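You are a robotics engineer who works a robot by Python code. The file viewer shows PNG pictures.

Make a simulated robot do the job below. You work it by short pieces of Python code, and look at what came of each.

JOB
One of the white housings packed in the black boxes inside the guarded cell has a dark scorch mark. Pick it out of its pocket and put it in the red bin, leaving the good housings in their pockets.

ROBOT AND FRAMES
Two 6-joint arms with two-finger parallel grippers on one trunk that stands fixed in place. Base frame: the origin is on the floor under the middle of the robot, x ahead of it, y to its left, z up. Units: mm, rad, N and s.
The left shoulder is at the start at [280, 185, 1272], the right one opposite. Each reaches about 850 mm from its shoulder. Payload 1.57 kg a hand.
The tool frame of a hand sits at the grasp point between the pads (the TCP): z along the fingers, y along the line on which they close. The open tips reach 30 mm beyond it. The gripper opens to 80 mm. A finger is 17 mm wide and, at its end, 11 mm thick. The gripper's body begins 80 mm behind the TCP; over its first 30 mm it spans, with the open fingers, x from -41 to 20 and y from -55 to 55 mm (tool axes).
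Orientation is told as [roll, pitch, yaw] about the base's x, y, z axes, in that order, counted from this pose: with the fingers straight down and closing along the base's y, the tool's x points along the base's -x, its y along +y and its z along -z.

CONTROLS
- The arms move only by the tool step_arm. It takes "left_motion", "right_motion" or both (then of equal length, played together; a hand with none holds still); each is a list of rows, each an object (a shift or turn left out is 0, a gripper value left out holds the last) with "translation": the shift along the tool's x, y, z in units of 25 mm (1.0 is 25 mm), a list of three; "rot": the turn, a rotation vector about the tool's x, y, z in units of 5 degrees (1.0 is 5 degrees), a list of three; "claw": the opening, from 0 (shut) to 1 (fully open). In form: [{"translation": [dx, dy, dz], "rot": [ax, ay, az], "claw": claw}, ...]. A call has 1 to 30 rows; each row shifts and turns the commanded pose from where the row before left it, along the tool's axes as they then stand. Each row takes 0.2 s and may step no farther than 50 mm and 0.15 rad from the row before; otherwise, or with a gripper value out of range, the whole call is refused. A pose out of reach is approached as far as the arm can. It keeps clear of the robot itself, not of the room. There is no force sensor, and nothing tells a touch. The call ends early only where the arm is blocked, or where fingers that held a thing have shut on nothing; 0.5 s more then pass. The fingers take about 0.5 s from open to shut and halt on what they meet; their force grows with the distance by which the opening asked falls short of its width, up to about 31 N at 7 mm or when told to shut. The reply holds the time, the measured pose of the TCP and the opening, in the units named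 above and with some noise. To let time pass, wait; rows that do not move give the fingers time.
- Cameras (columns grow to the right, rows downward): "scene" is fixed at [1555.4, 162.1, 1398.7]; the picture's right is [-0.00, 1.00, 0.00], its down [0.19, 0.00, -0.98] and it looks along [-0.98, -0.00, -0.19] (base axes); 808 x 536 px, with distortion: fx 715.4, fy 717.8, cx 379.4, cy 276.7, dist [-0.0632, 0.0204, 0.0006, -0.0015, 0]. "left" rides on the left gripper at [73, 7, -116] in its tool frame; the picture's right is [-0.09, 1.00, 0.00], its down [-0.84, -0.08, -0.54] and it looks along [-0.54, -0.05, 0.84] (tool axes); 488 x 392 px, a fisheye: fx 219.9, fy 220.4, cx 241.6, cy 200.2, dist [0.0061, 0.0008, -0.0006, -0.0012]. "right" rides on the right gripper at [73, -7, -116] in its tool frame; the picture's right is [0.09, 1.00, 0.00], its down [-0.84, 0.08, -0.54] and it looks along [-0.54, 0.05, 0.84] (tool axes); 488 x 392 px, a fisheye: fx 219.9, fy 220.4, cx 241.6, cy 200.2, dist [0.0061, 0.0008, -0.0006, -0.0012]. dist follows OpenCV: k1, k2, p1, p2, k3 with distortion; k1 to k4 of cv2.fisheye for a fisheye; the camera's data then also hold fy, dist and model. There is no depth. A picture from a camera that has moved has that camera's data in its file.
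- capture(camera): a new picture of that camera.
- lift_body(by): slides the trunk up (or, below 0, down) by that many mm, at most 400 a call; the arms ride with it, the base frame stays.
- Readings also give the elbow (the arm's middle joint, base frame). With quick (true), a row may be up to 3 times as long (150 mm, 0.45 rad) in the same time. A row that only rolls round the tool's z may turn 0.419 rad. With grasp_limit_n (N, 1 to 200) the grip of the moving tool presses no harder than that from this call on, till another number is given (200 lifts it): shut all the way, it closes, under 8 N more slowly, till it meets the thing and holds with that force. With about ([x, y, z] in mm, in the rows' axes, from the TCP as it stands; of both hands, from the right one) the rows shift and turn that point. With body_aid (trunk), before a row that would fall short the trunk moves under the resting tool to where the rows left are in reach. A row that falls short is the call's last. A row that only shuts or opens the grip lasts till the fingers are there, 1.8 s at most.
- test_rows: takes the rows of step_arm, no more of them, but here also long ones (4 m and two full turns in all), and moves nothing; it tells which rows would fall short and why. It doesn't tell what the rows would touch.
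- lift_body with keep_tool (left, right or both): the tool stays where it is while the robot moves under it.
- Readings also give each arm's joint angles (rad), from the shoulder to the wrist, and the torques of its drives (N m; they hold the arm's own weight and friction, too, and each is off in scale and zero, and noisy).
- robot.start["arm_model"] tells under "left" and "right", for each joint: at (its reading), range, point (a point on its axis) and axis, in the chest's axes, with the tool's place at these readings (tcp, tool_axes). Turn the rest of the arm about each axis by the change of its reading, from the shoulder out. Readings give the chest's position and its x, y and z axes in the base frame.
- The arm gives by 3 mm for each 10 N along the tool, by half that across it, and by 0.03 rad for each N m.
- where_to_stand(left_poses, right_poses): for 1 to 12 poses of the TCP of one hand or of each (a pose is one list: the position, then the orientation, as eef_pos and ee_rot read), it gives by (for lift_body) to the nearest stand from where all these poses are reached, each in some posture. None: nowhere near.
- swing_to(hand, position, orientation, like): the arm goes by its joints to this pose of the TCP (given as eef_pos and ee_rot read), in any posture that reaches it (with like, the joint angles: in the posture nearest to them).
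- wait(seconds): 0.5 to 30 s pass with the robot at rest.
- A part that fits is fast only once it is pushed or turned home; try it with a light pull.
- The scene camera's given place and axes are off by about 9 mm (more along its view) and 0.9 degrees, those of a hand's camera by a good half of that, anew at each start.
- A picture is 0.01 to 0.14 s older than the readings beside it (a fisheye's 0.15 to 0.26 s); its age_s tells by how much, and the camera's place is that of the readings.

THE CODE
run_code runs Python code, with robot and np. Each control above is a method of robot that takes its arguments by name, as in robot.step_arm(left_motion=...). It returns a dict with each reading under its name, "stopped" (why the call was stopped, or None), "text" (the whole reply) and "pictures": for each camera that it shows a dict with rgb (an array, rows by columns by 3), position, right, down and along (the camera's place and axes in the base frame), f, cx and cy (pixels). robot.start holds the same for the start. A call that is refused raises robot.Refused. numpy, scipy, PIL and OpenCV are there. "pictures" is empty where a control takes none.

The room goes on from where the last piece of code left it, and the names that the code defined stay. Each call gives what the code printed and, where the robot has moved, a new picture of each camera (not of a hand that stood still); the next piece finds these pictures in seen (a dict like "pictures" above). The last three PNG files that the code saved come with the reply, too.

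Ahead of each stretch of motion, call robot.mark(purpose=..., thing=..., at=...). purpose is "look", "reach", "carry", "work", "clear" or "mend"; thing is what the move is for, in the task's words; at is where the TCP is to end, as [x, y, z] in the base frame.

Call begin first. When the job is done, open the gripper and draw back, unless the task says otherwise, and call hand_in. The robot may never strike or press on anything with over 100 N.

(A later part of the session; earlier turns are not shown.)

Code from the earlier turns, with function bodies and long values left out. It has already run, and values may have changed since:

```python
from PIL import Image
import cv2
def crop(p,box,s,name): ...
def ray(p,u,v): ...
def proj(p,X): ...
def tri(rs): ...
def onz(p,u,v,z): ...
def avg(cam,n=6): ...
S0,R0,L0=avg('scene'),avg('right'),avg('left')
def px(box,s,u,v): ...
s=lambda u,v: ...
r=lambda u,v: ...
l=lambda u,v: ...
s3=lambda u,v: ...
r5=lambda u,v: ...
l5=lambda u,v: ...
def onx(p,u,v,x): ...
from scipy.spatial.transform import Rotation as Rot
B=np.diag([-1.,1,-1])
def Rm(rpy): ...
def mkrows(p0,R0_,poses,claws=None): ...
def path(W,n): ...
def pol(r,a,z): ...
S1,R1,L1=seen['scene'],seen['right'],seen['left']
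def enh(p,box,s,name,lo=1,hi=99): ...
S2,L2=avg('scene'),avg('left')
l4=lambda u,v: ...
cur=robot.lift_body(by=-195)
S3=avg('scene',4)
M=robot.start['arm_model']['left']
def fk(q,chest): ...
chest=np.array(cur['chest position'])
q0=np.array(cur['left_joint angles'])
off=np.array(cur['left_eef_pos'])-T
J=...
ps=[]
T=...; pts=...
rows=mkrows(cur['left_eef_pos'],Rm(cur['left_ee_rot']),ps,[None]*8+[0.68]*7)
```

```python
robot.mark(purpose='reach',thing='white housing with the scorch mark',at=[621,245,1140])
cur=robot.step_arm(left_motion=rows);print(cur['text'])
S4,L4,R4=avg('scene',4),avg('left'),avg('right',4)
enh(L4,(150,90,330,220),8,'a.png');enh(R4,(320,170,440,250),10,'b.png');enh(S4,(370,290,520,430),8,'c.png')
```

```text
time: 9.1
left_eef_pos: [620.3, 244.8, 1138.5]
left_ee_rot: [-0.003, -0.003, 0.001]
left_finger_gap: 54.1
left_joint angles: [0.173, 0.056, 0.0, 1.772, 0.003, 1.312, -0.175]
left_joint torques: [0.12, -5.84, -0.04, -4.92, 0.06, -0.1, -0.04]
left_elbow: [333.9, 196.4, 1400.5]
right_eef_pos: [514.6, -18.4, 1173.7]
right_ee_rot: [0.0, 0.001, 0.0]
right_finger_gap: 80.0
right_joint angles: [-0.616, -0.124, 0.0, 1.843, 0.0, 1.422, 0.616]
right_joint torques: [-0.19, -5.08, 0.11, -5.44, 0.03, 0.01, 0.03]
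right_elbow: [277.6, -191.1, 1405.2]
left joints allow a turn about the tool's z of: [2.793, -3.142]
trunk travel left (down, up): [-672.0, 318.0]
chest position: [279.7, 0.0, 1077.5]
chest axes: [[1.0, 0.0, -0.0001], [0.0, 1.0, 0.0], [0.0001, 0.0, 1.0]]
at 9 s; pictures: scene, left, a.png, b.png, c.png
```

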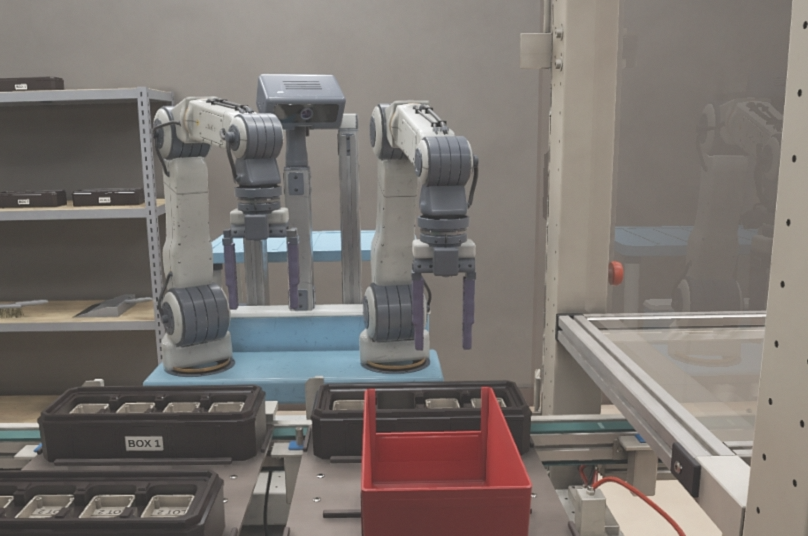

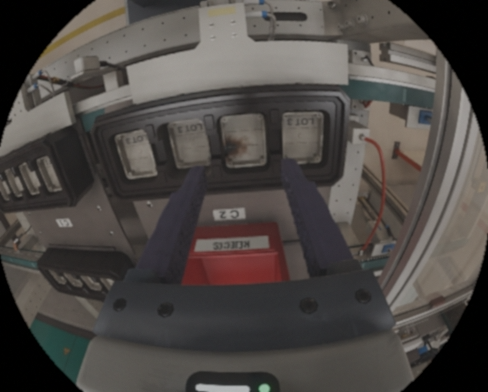

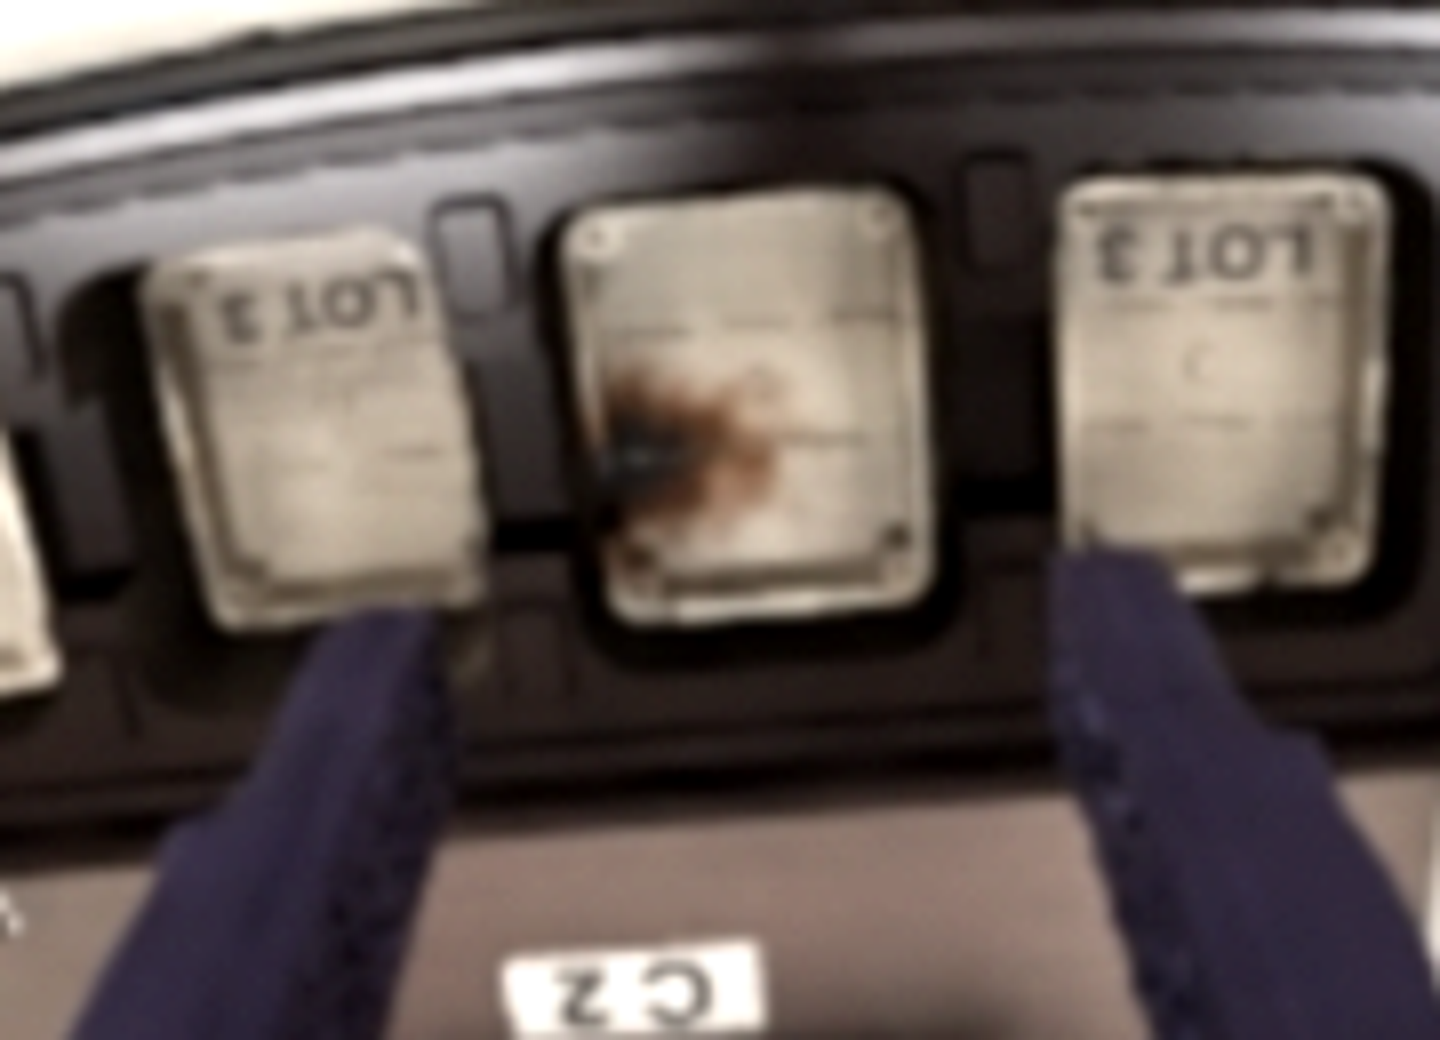

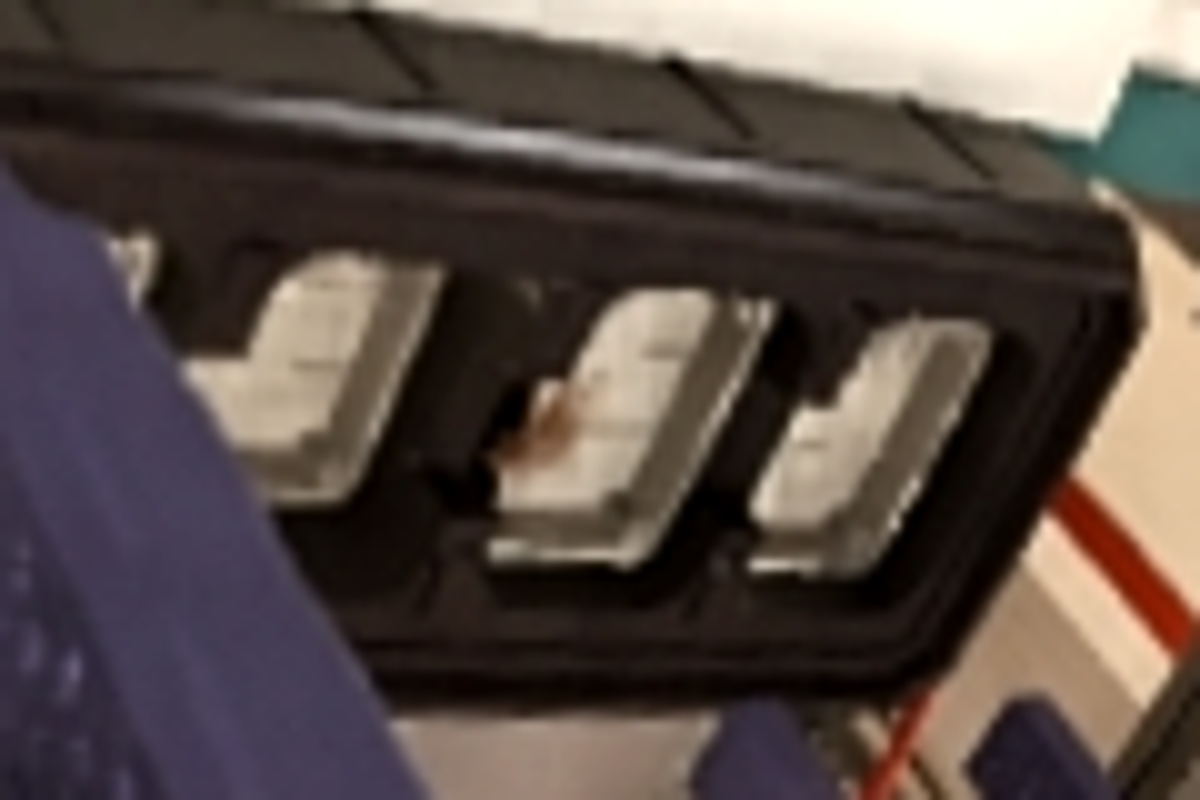

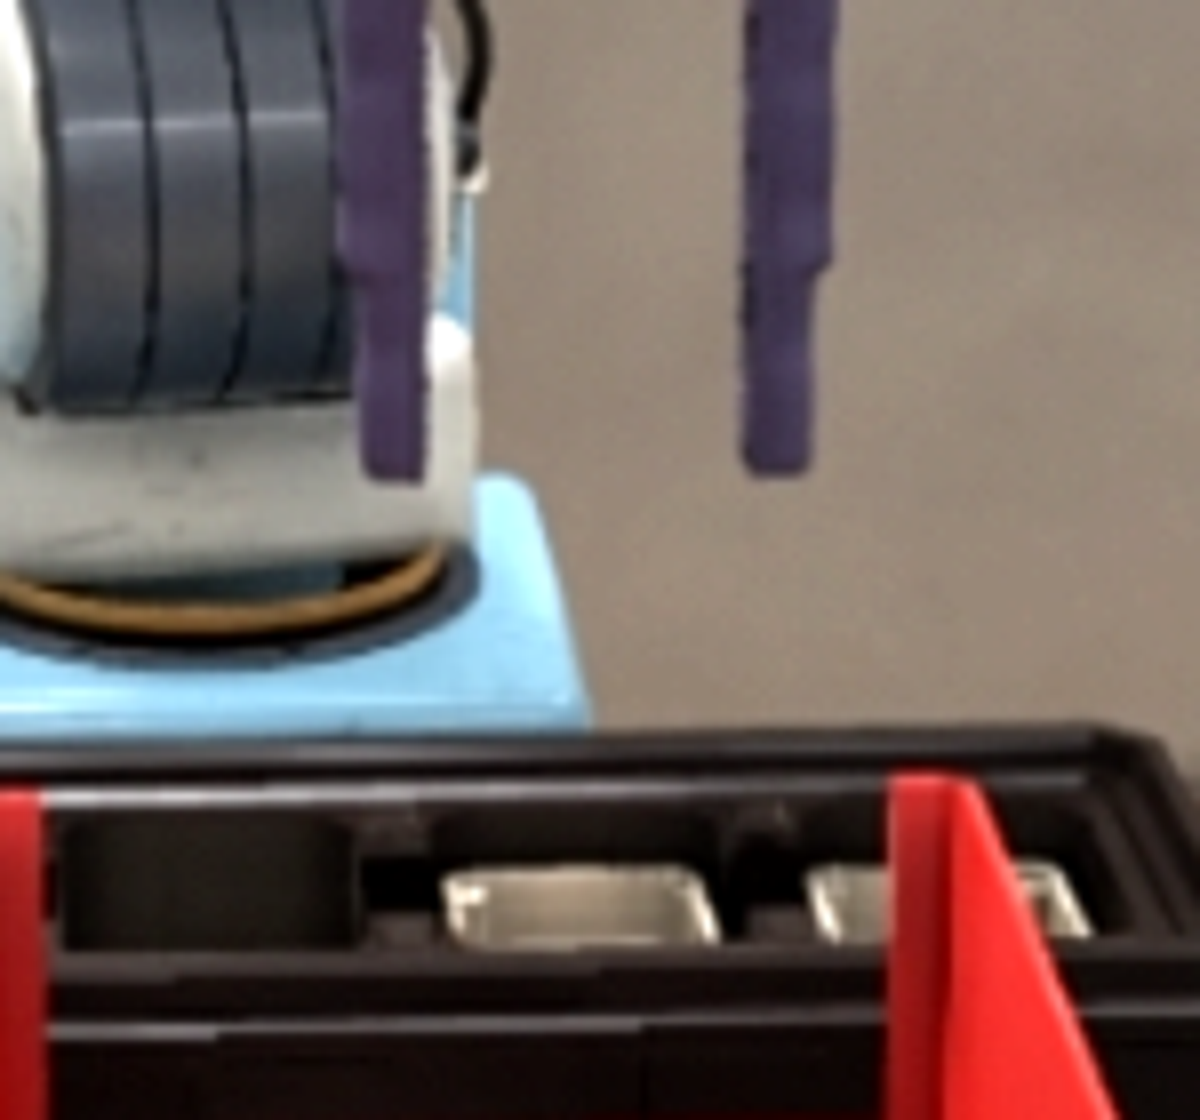

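```python
S4,L4,R4=avg('scene',14),avg('left',14),avg('right',14)
def gam(p,box,s,name,lo=25,hi=200,g=0.5):
    a=p['rgb'][box[1]:box[3],box[0]:box[2]].astype(np.float32)
    a=cv2.resize(a,None,fx=s,fy=s,interpolation=cv2.INTER_CUBIC)
    a=np.clip((a-lo)/(hi-lo),0,1)**g*255
    Image.fromarray(a.astype(np.uint8)).save(name)
gam(S4,(400,375,500,420),15,'a.png',35)
gam(S4,(60,465,230,535),9,'b.png',35)
gam(S4,(130,380,270,425),11,'c.png',35)
```

```text
at 9 s; pictures: a.png, b.png, c.png
```

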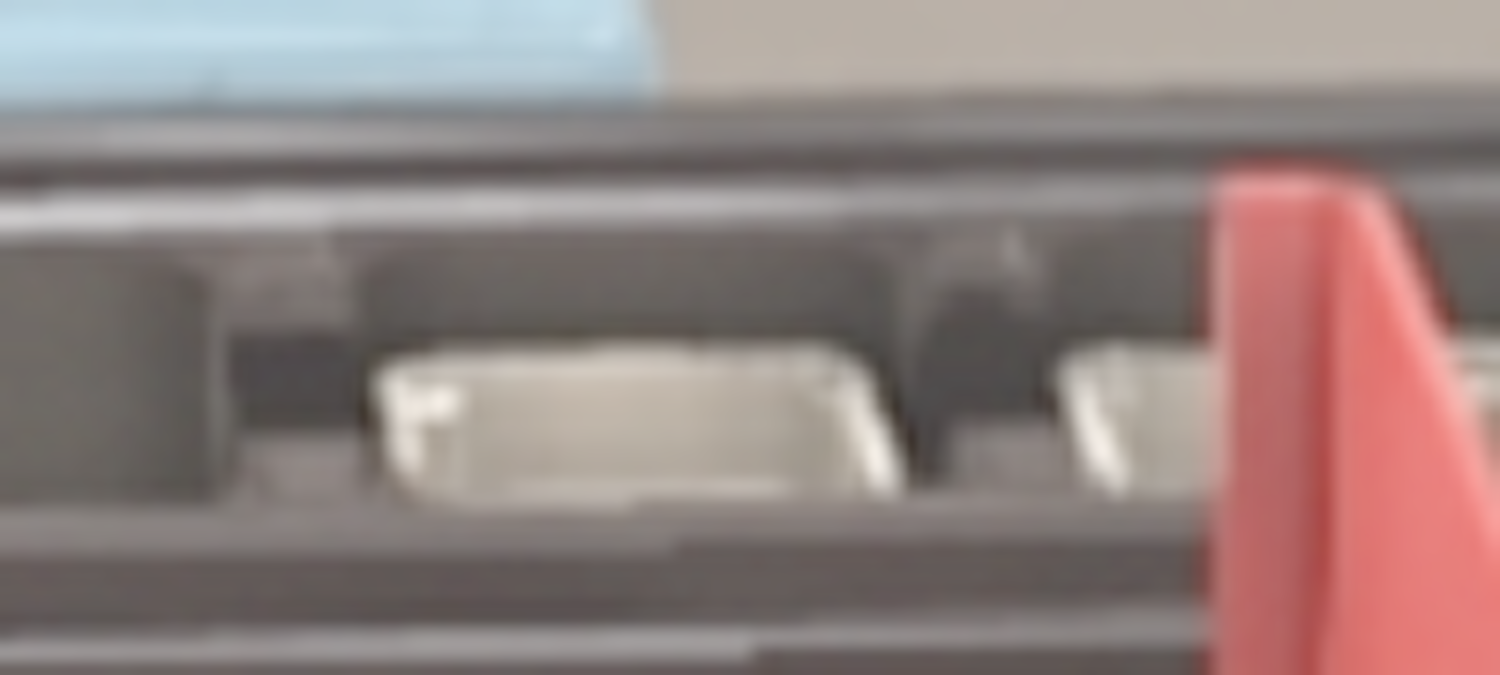

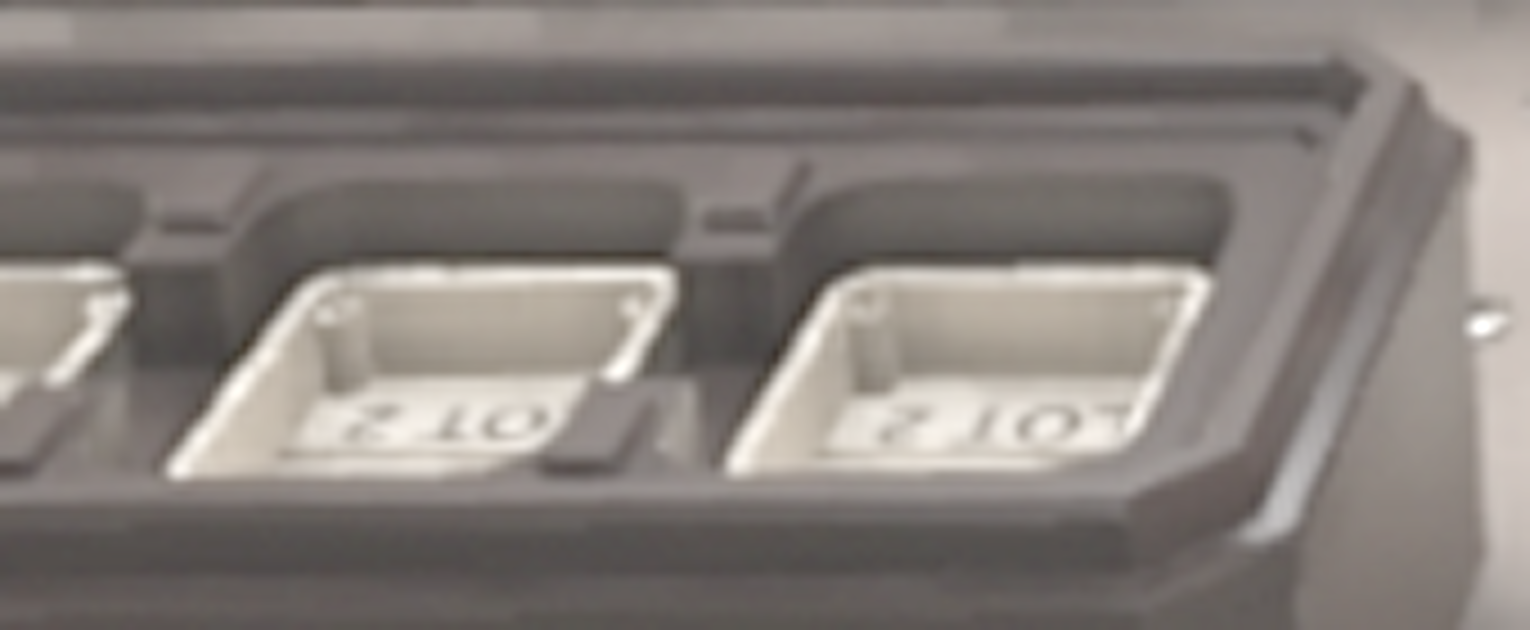

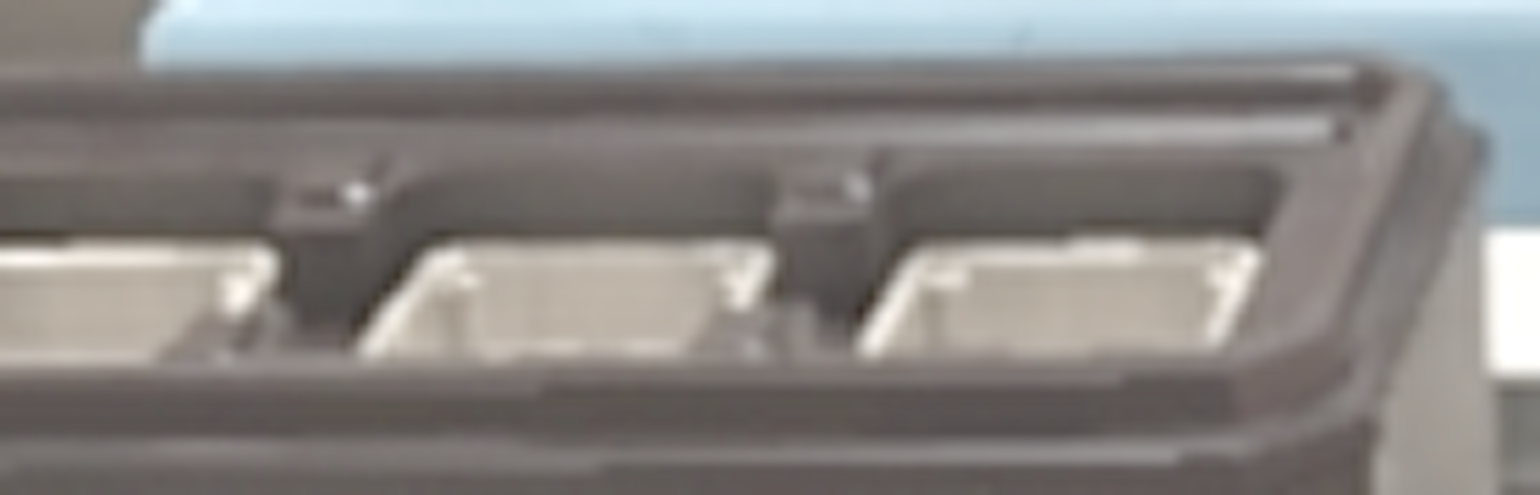

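```python
gam(L4,(195,100,300,180),13,'a.png',20,170)
gam(R4,(355,185,430,240),18,'b.png',35)
gam(R4,(160,165,250,235),14,'c.png',35)
```

```text
at 9 s; pictures: a.png, b.png, c.png
```

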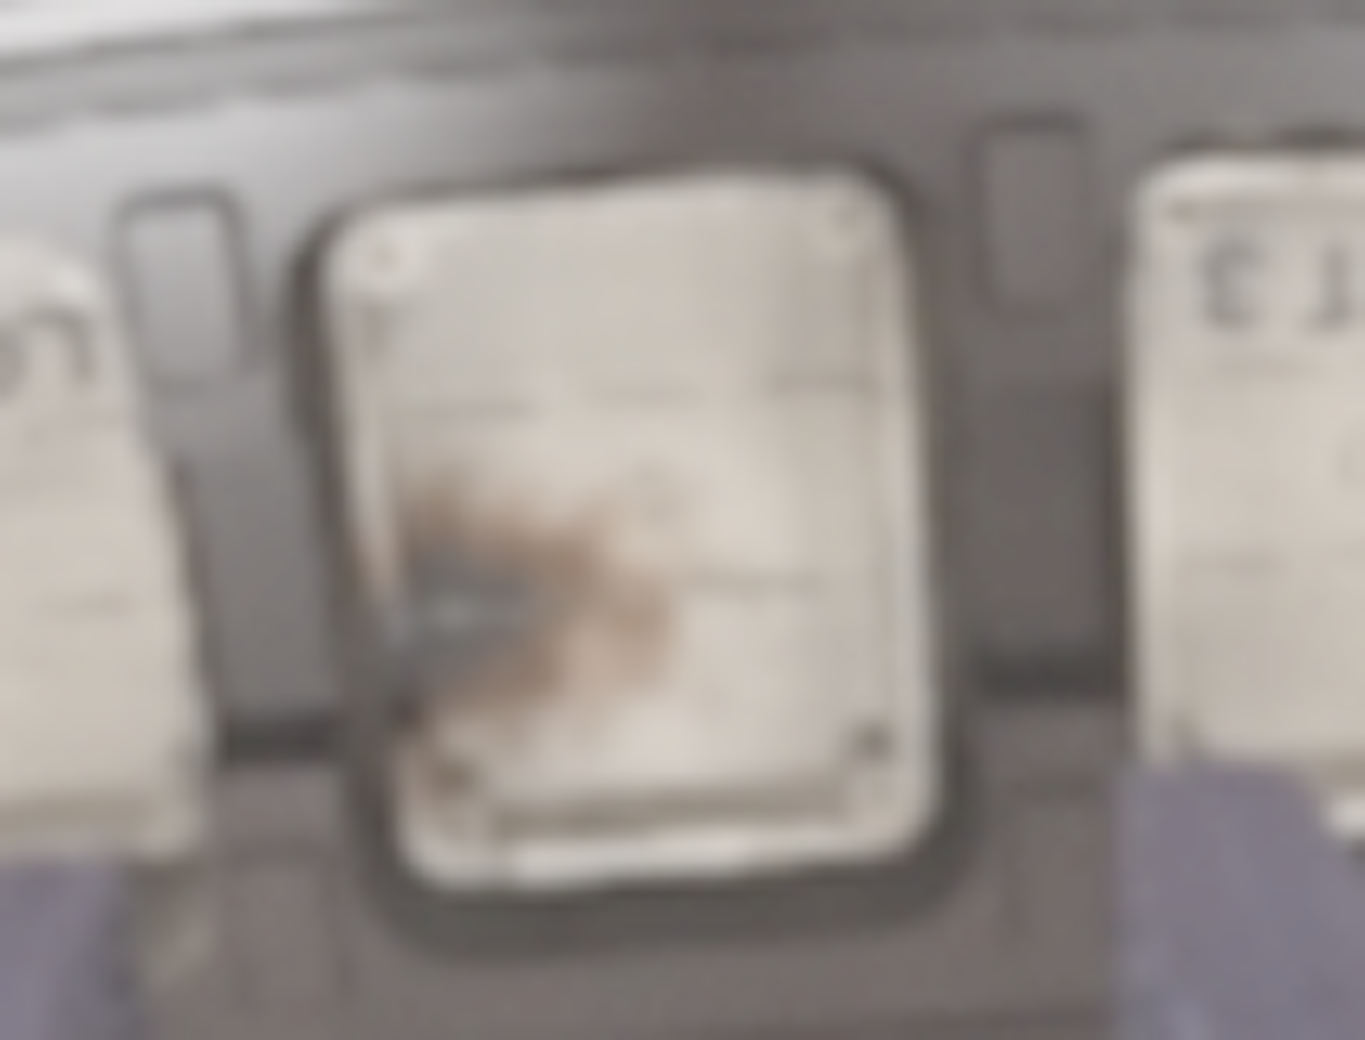

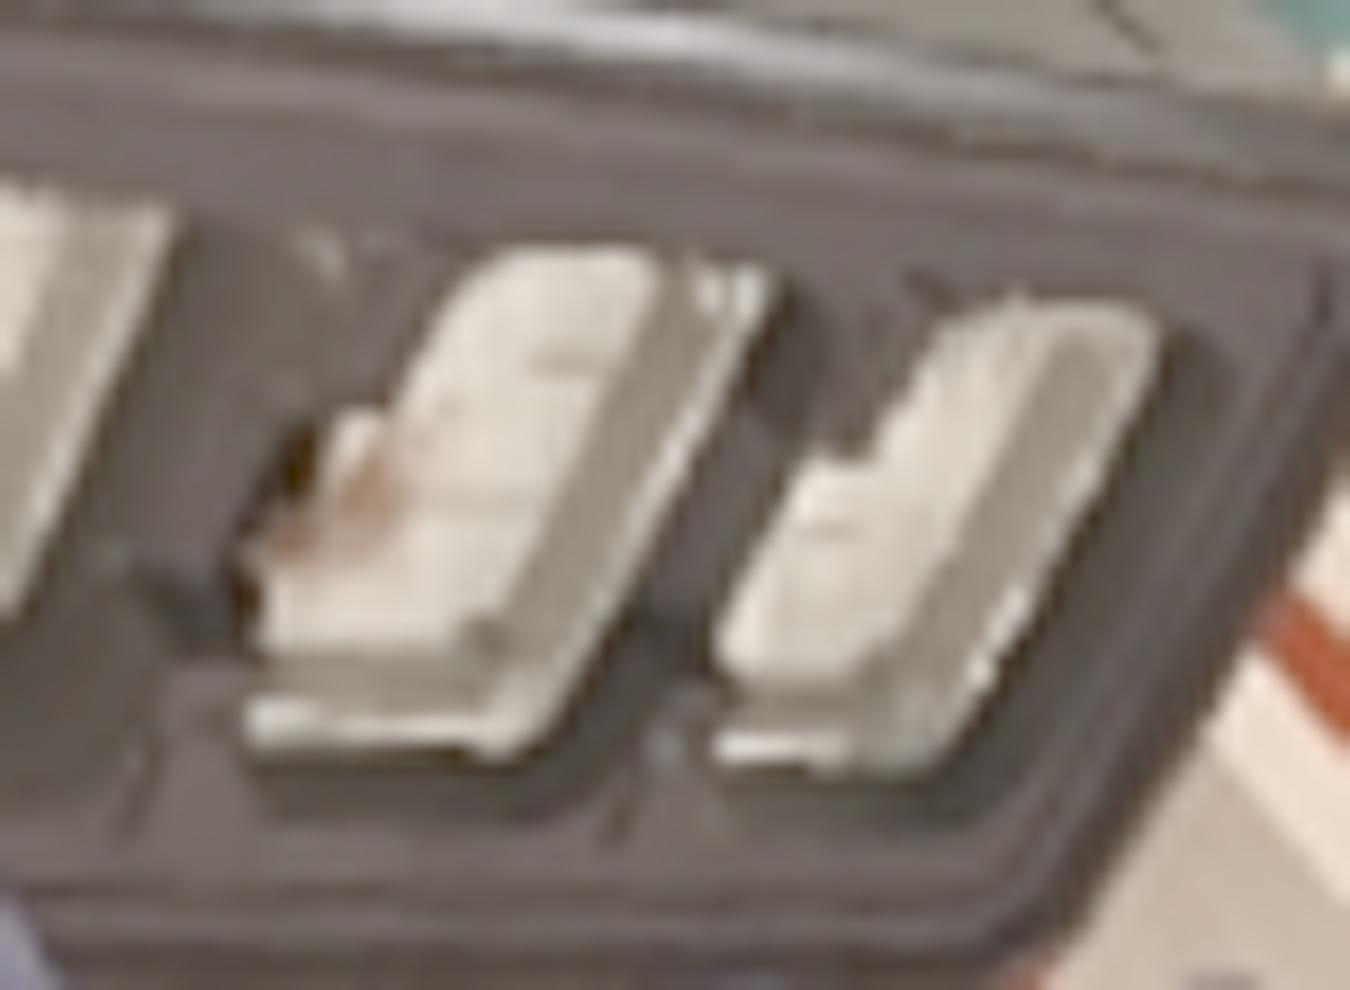

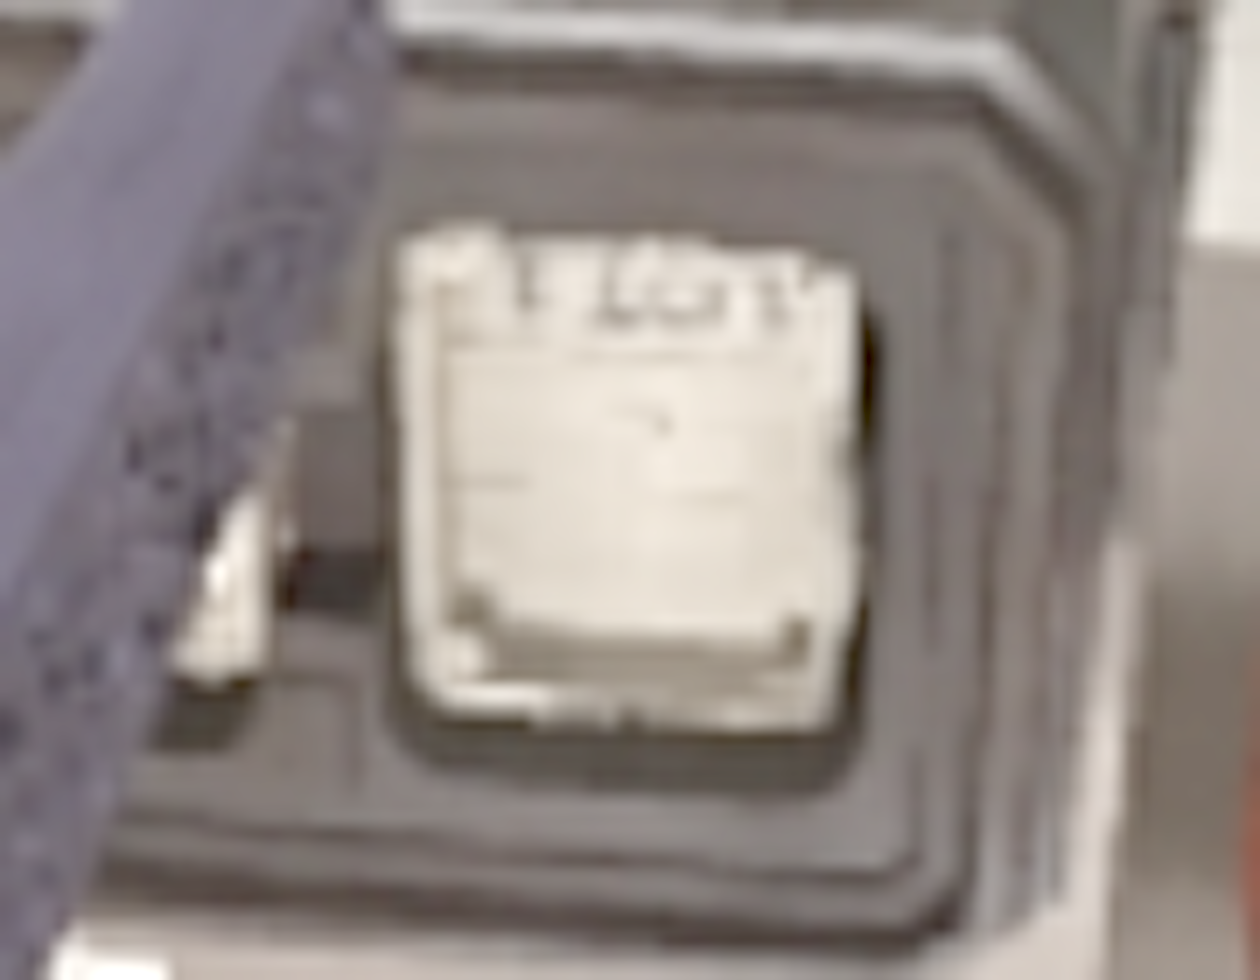

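```python
from scipy.optimize import least_squares
def pose_of(p,side):
    # tool pose from the nominal camera data
    return None
rd=[robot.capture(camera='left') for i in range(1)]
print(rd[0]['text'][:300])
T4=np.array(cur['left_eef_pos']);Q4=Rm(cur['left_ee_rot'])
print('cam in tool',Q4.T@(L4['position']-T4),Q4.T@L4['along'])
def tips(T,Q,gap,xs=(8.5,-8.5)):
    return np.array([T+Q@np.array([x,sg*y,30]) for sg in (-1,1) for y in (gap/2,gap/2+11) for x in xs])
def draw(p,box,s,name,polys=(),pts=(),lo=20,hi=200,g=0.6):
    a=p['rgb'][box[1]:box[3],box[0]:box[2]].astype(np.float32)
    a=cv2.resize(a,None,fx=s,fy=s,interpolation=cv2.INTER_CUBIC)
    a=np.ascontiguousarray((np.clip((a-lo)/(hi-lo),0,1)**g*255).astype(np.uint8))
    f=lambda X: ((proj(p,X)-np.array(box[:2])+.5)*s).round().astype(np.int32)
    for P_ in polys: cv2.polylines(a,[f(P_)],True,(0,255,0),1)
    if len(pts):
        for u in f(pts): cv2.circle(a,tuple(int(i) for i in u),4,(255,0,0),-1)
    Image.fromarray(a).save(name)
def rect(cx,cy,z,lx,ly,yaw=0):
    c,s_=np.cos(yaw),np.sin(yaw);C=np.array([[-1,-1],[1,-1],[1,1],[-1,1],[-1,-1]])*[lx/2,ly/2]
    P_=np.vstack([np.linspace(C[i],C[i+1],6)[:-1] for i in range(4)])
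    return np.c_[cx+c*P_[:,0]-s_*P_[:,1],cy+s_*P_[:,0]+c*P_[:,1],np.full(len(P_),z)]
tp=tips(T4,Q4,54.1)
draw(L4,(170,100,320,210),9,'a.png',[rect(621,245,1022,64,49)],tp)
draw(S4,(400,325,490,420),12,'b.png',[rect(621,245,1022,64,49)],tp)
draw(R4,(355,185,460,275),12,'c.png',[rect(621,245,1022,64,49)],tp)
for z in (1015,1020,1025):
    print(z,[onz(L4,*px((195,100),13,u,v),z)[:2] for u,v in [(430,200),(800,172),(330,320),(390,790),(915,300),(940,750),(500,893),(830,868)]])
```

```text
taken
cam in tool [  74.04782855    6.52869819 -115.24276631] [-0.5384248  -0.05291827  0.84098159]
1015 [array([589.5, 231. ]), array([589.9, 261.7]), array([598.9, 221.4]), array([642.6, 221.2]), array([601.6, 270.6]), array([643. , 270.7]), array([653.7, 229.9]), array([653.8, 260.2])]
1020 [array([588.6, 231.4]), array([589. , 261.5]), array([597.8, 222.1]), array([640.5, 221.8]), array([600.4, 270.2]), array([640.9, 270.3]), array([651.4, 230.4]), array([651.5, 260. ])]
1025 [array([587.7, 231.9]), array([588. , 261.3]), array([596.7, 222.7]), array([638.5, 222.4]), array([599.3, 269.8]), array([638.9, 269.9]), array([649.2, 230.8]), array([649.3, 259.8])]
at 9 s; pictures: a.png, b.png, c.png
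```

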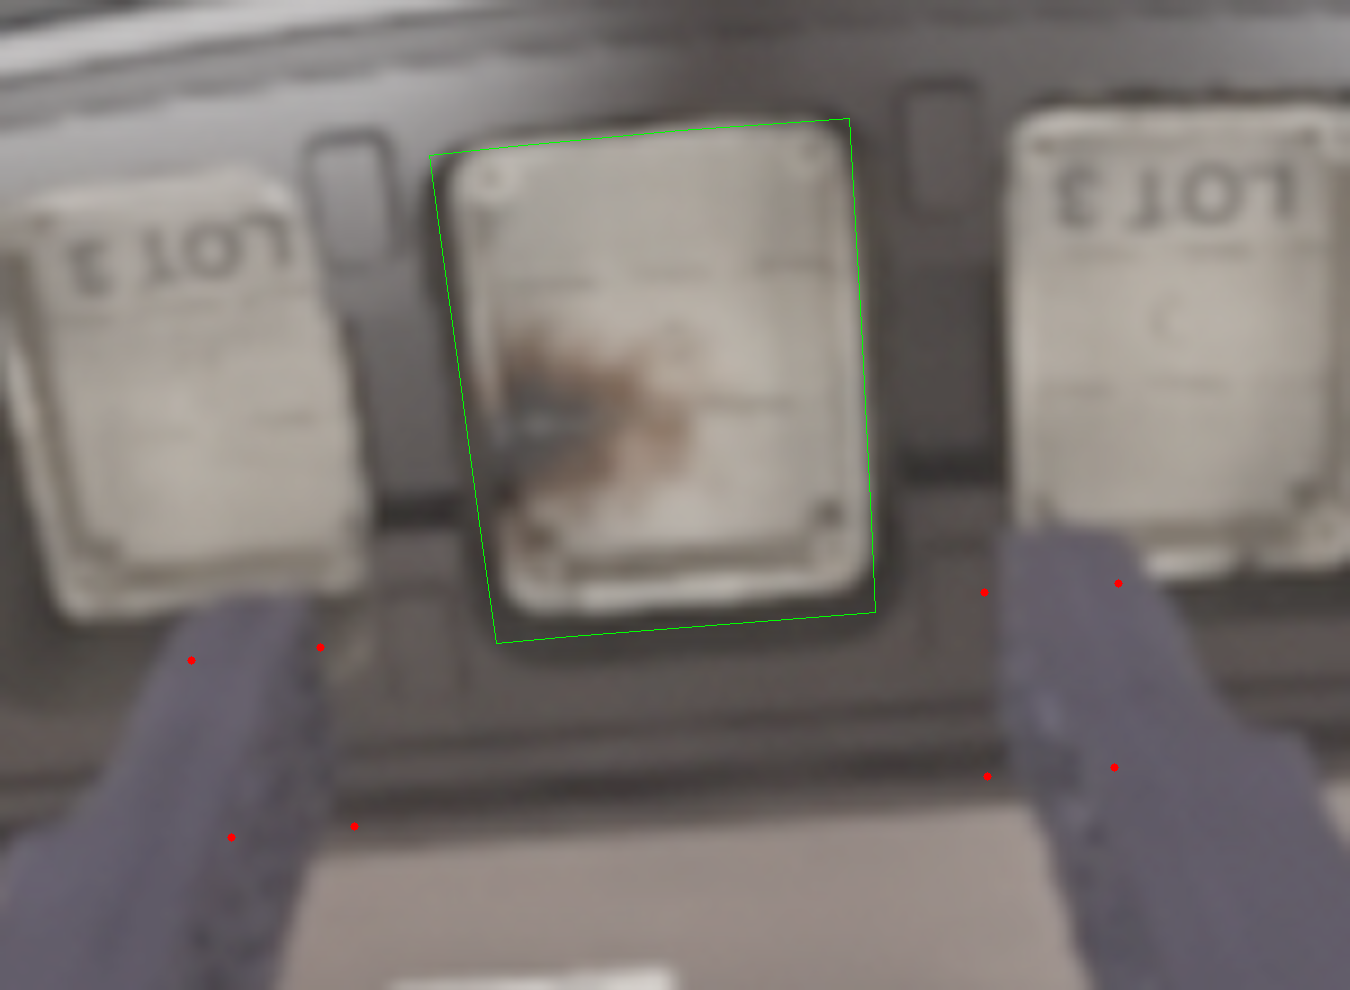

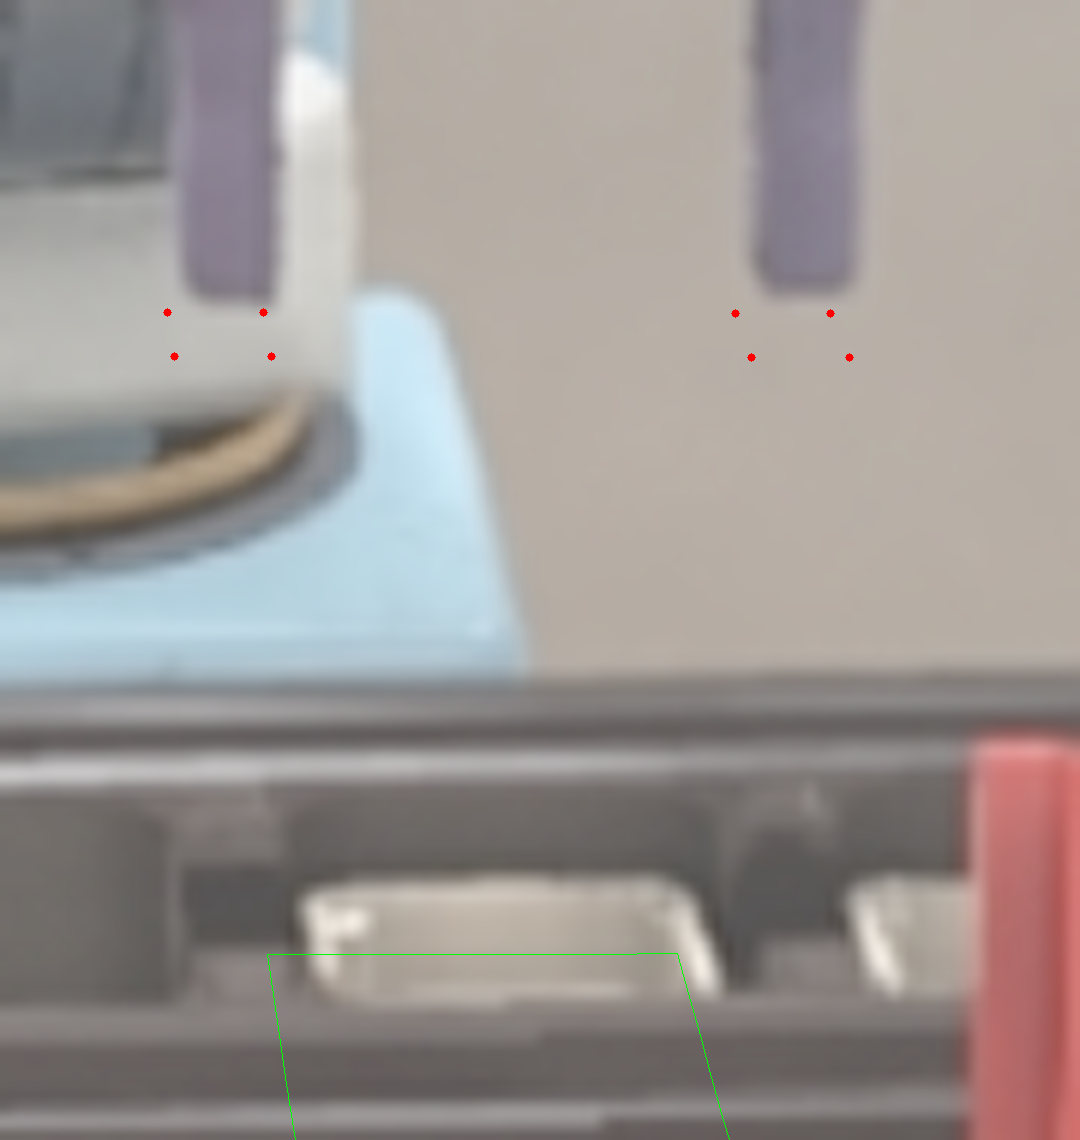

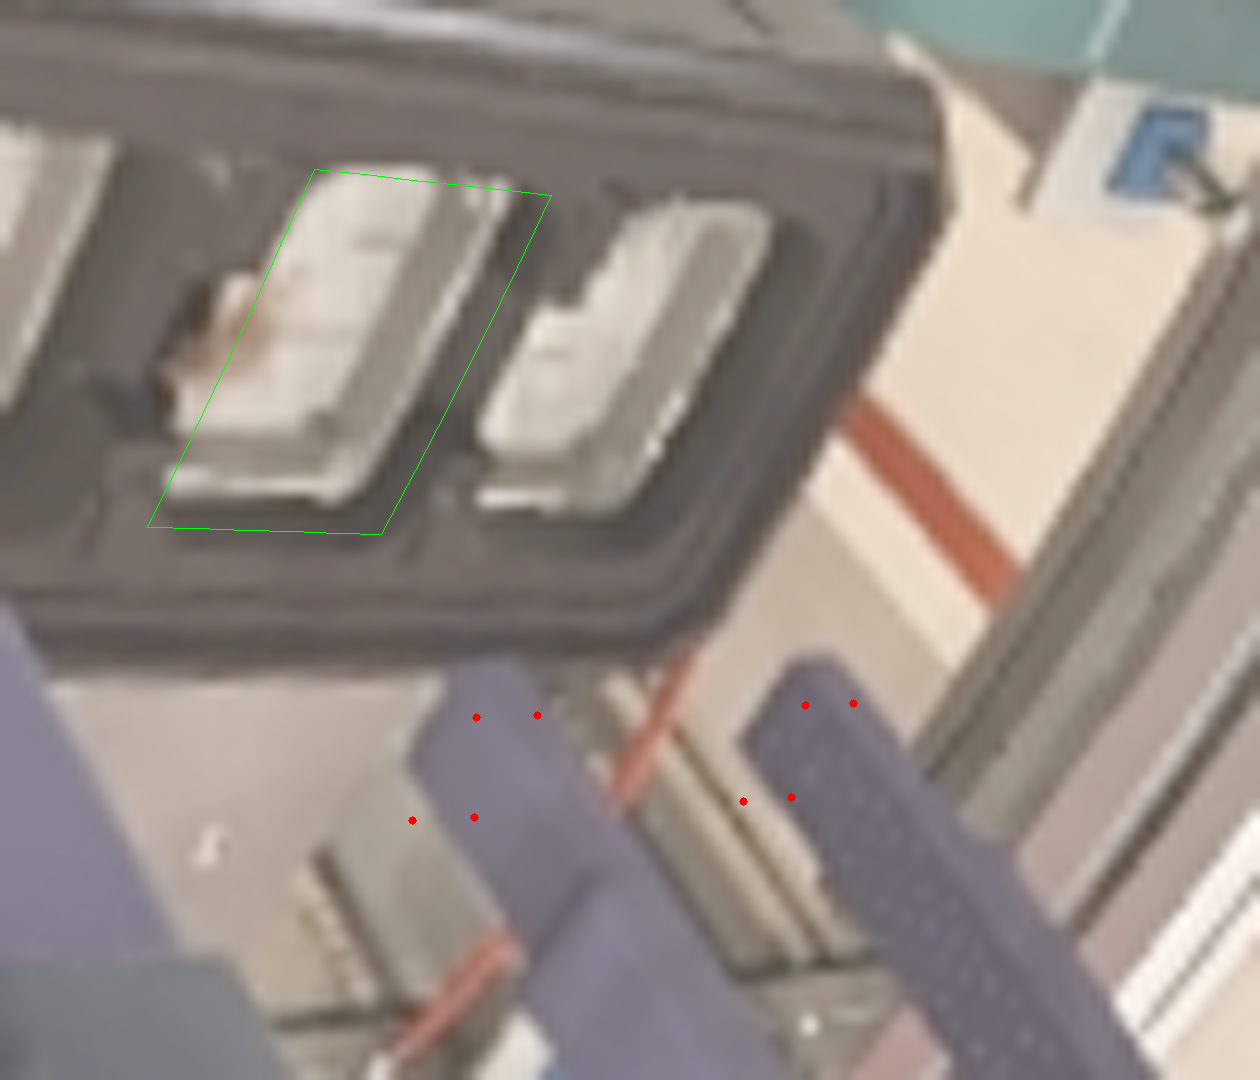

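```python
cmd=np.array([621,245,1140.]);RD=Rm([0,0,0])
def go(points,claws=None,**k):
    global cmd,cur
    rows=mkrows(cmd,RD,[(np.array(p,float),RD) for p in points],claws)
    cur=robot.step_arm(left_motion=rows,**k)
    cmd=np.array(cur['left_eef_pos']) if cur['stopped'] else np.array(points[-1],float)
    for a in ['time','left_eef_pos','left_ee_rot','left_finger_gap','left_joint torques','chest position','stopped']: print(a,cur[a])
def tool(p):
    A=np.array([[-.0913,.9958,0],[-.8366,-.0767,-.5425],[-.5402,-.0496,.84]]).T
    Q=Rot.from_matrix(np.array([p['right'],p['down'],p['along']]).T@np.linalg.inv(A)).as_matrix()
    return p['position']-Q@np.array([73,7,-116]),Q
robot.mark(purpose='reach',thing='white housing with the scorch mark',at=[623,246.5,1072])
go([[621.5,245.3,1128],[622.5,246,1106],[623.5,246.6,1085],[624,247,1074]],[0.16]*4)
S5,L5,R5=avg('scene',10),avg('left',10),avg('right',10)
T5,Q5=tool(L5);print(T5,Rot.from_matrix(Q5@B).as_euler('xyz'));tp=tips(T5,Q5,cur['left_finger_gap'])
H=[rect(621,246,1024,63,48)]
draw(L5,(170,105,320,220),9,'a.png',H,tp)
draw(S5,(400,350,490,420),14,'b.png',H,tp)
draw(R5,(355,185,440,255),14,'c.png',H,tp)
```

```text
time 10.4
left_eef_pos [622.3, 246.1, 1073.2]
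left_ee_rot [-0.003, -0.004, 0.002]
left_finger_gap 13.2
left_joint torques [-0.17, -5.59, -0.02, -4.68, 0.02, -0.08, 0.03]
chest position [279.7, 0.0, 1077.5]
stopped None
[ 621.29745748  244.54186639 1073.534158  ] [-0.00164556 -0.00167561  0.00044732]
at 10 s; pictures: scene, left, a.png, b.png, c.png
```

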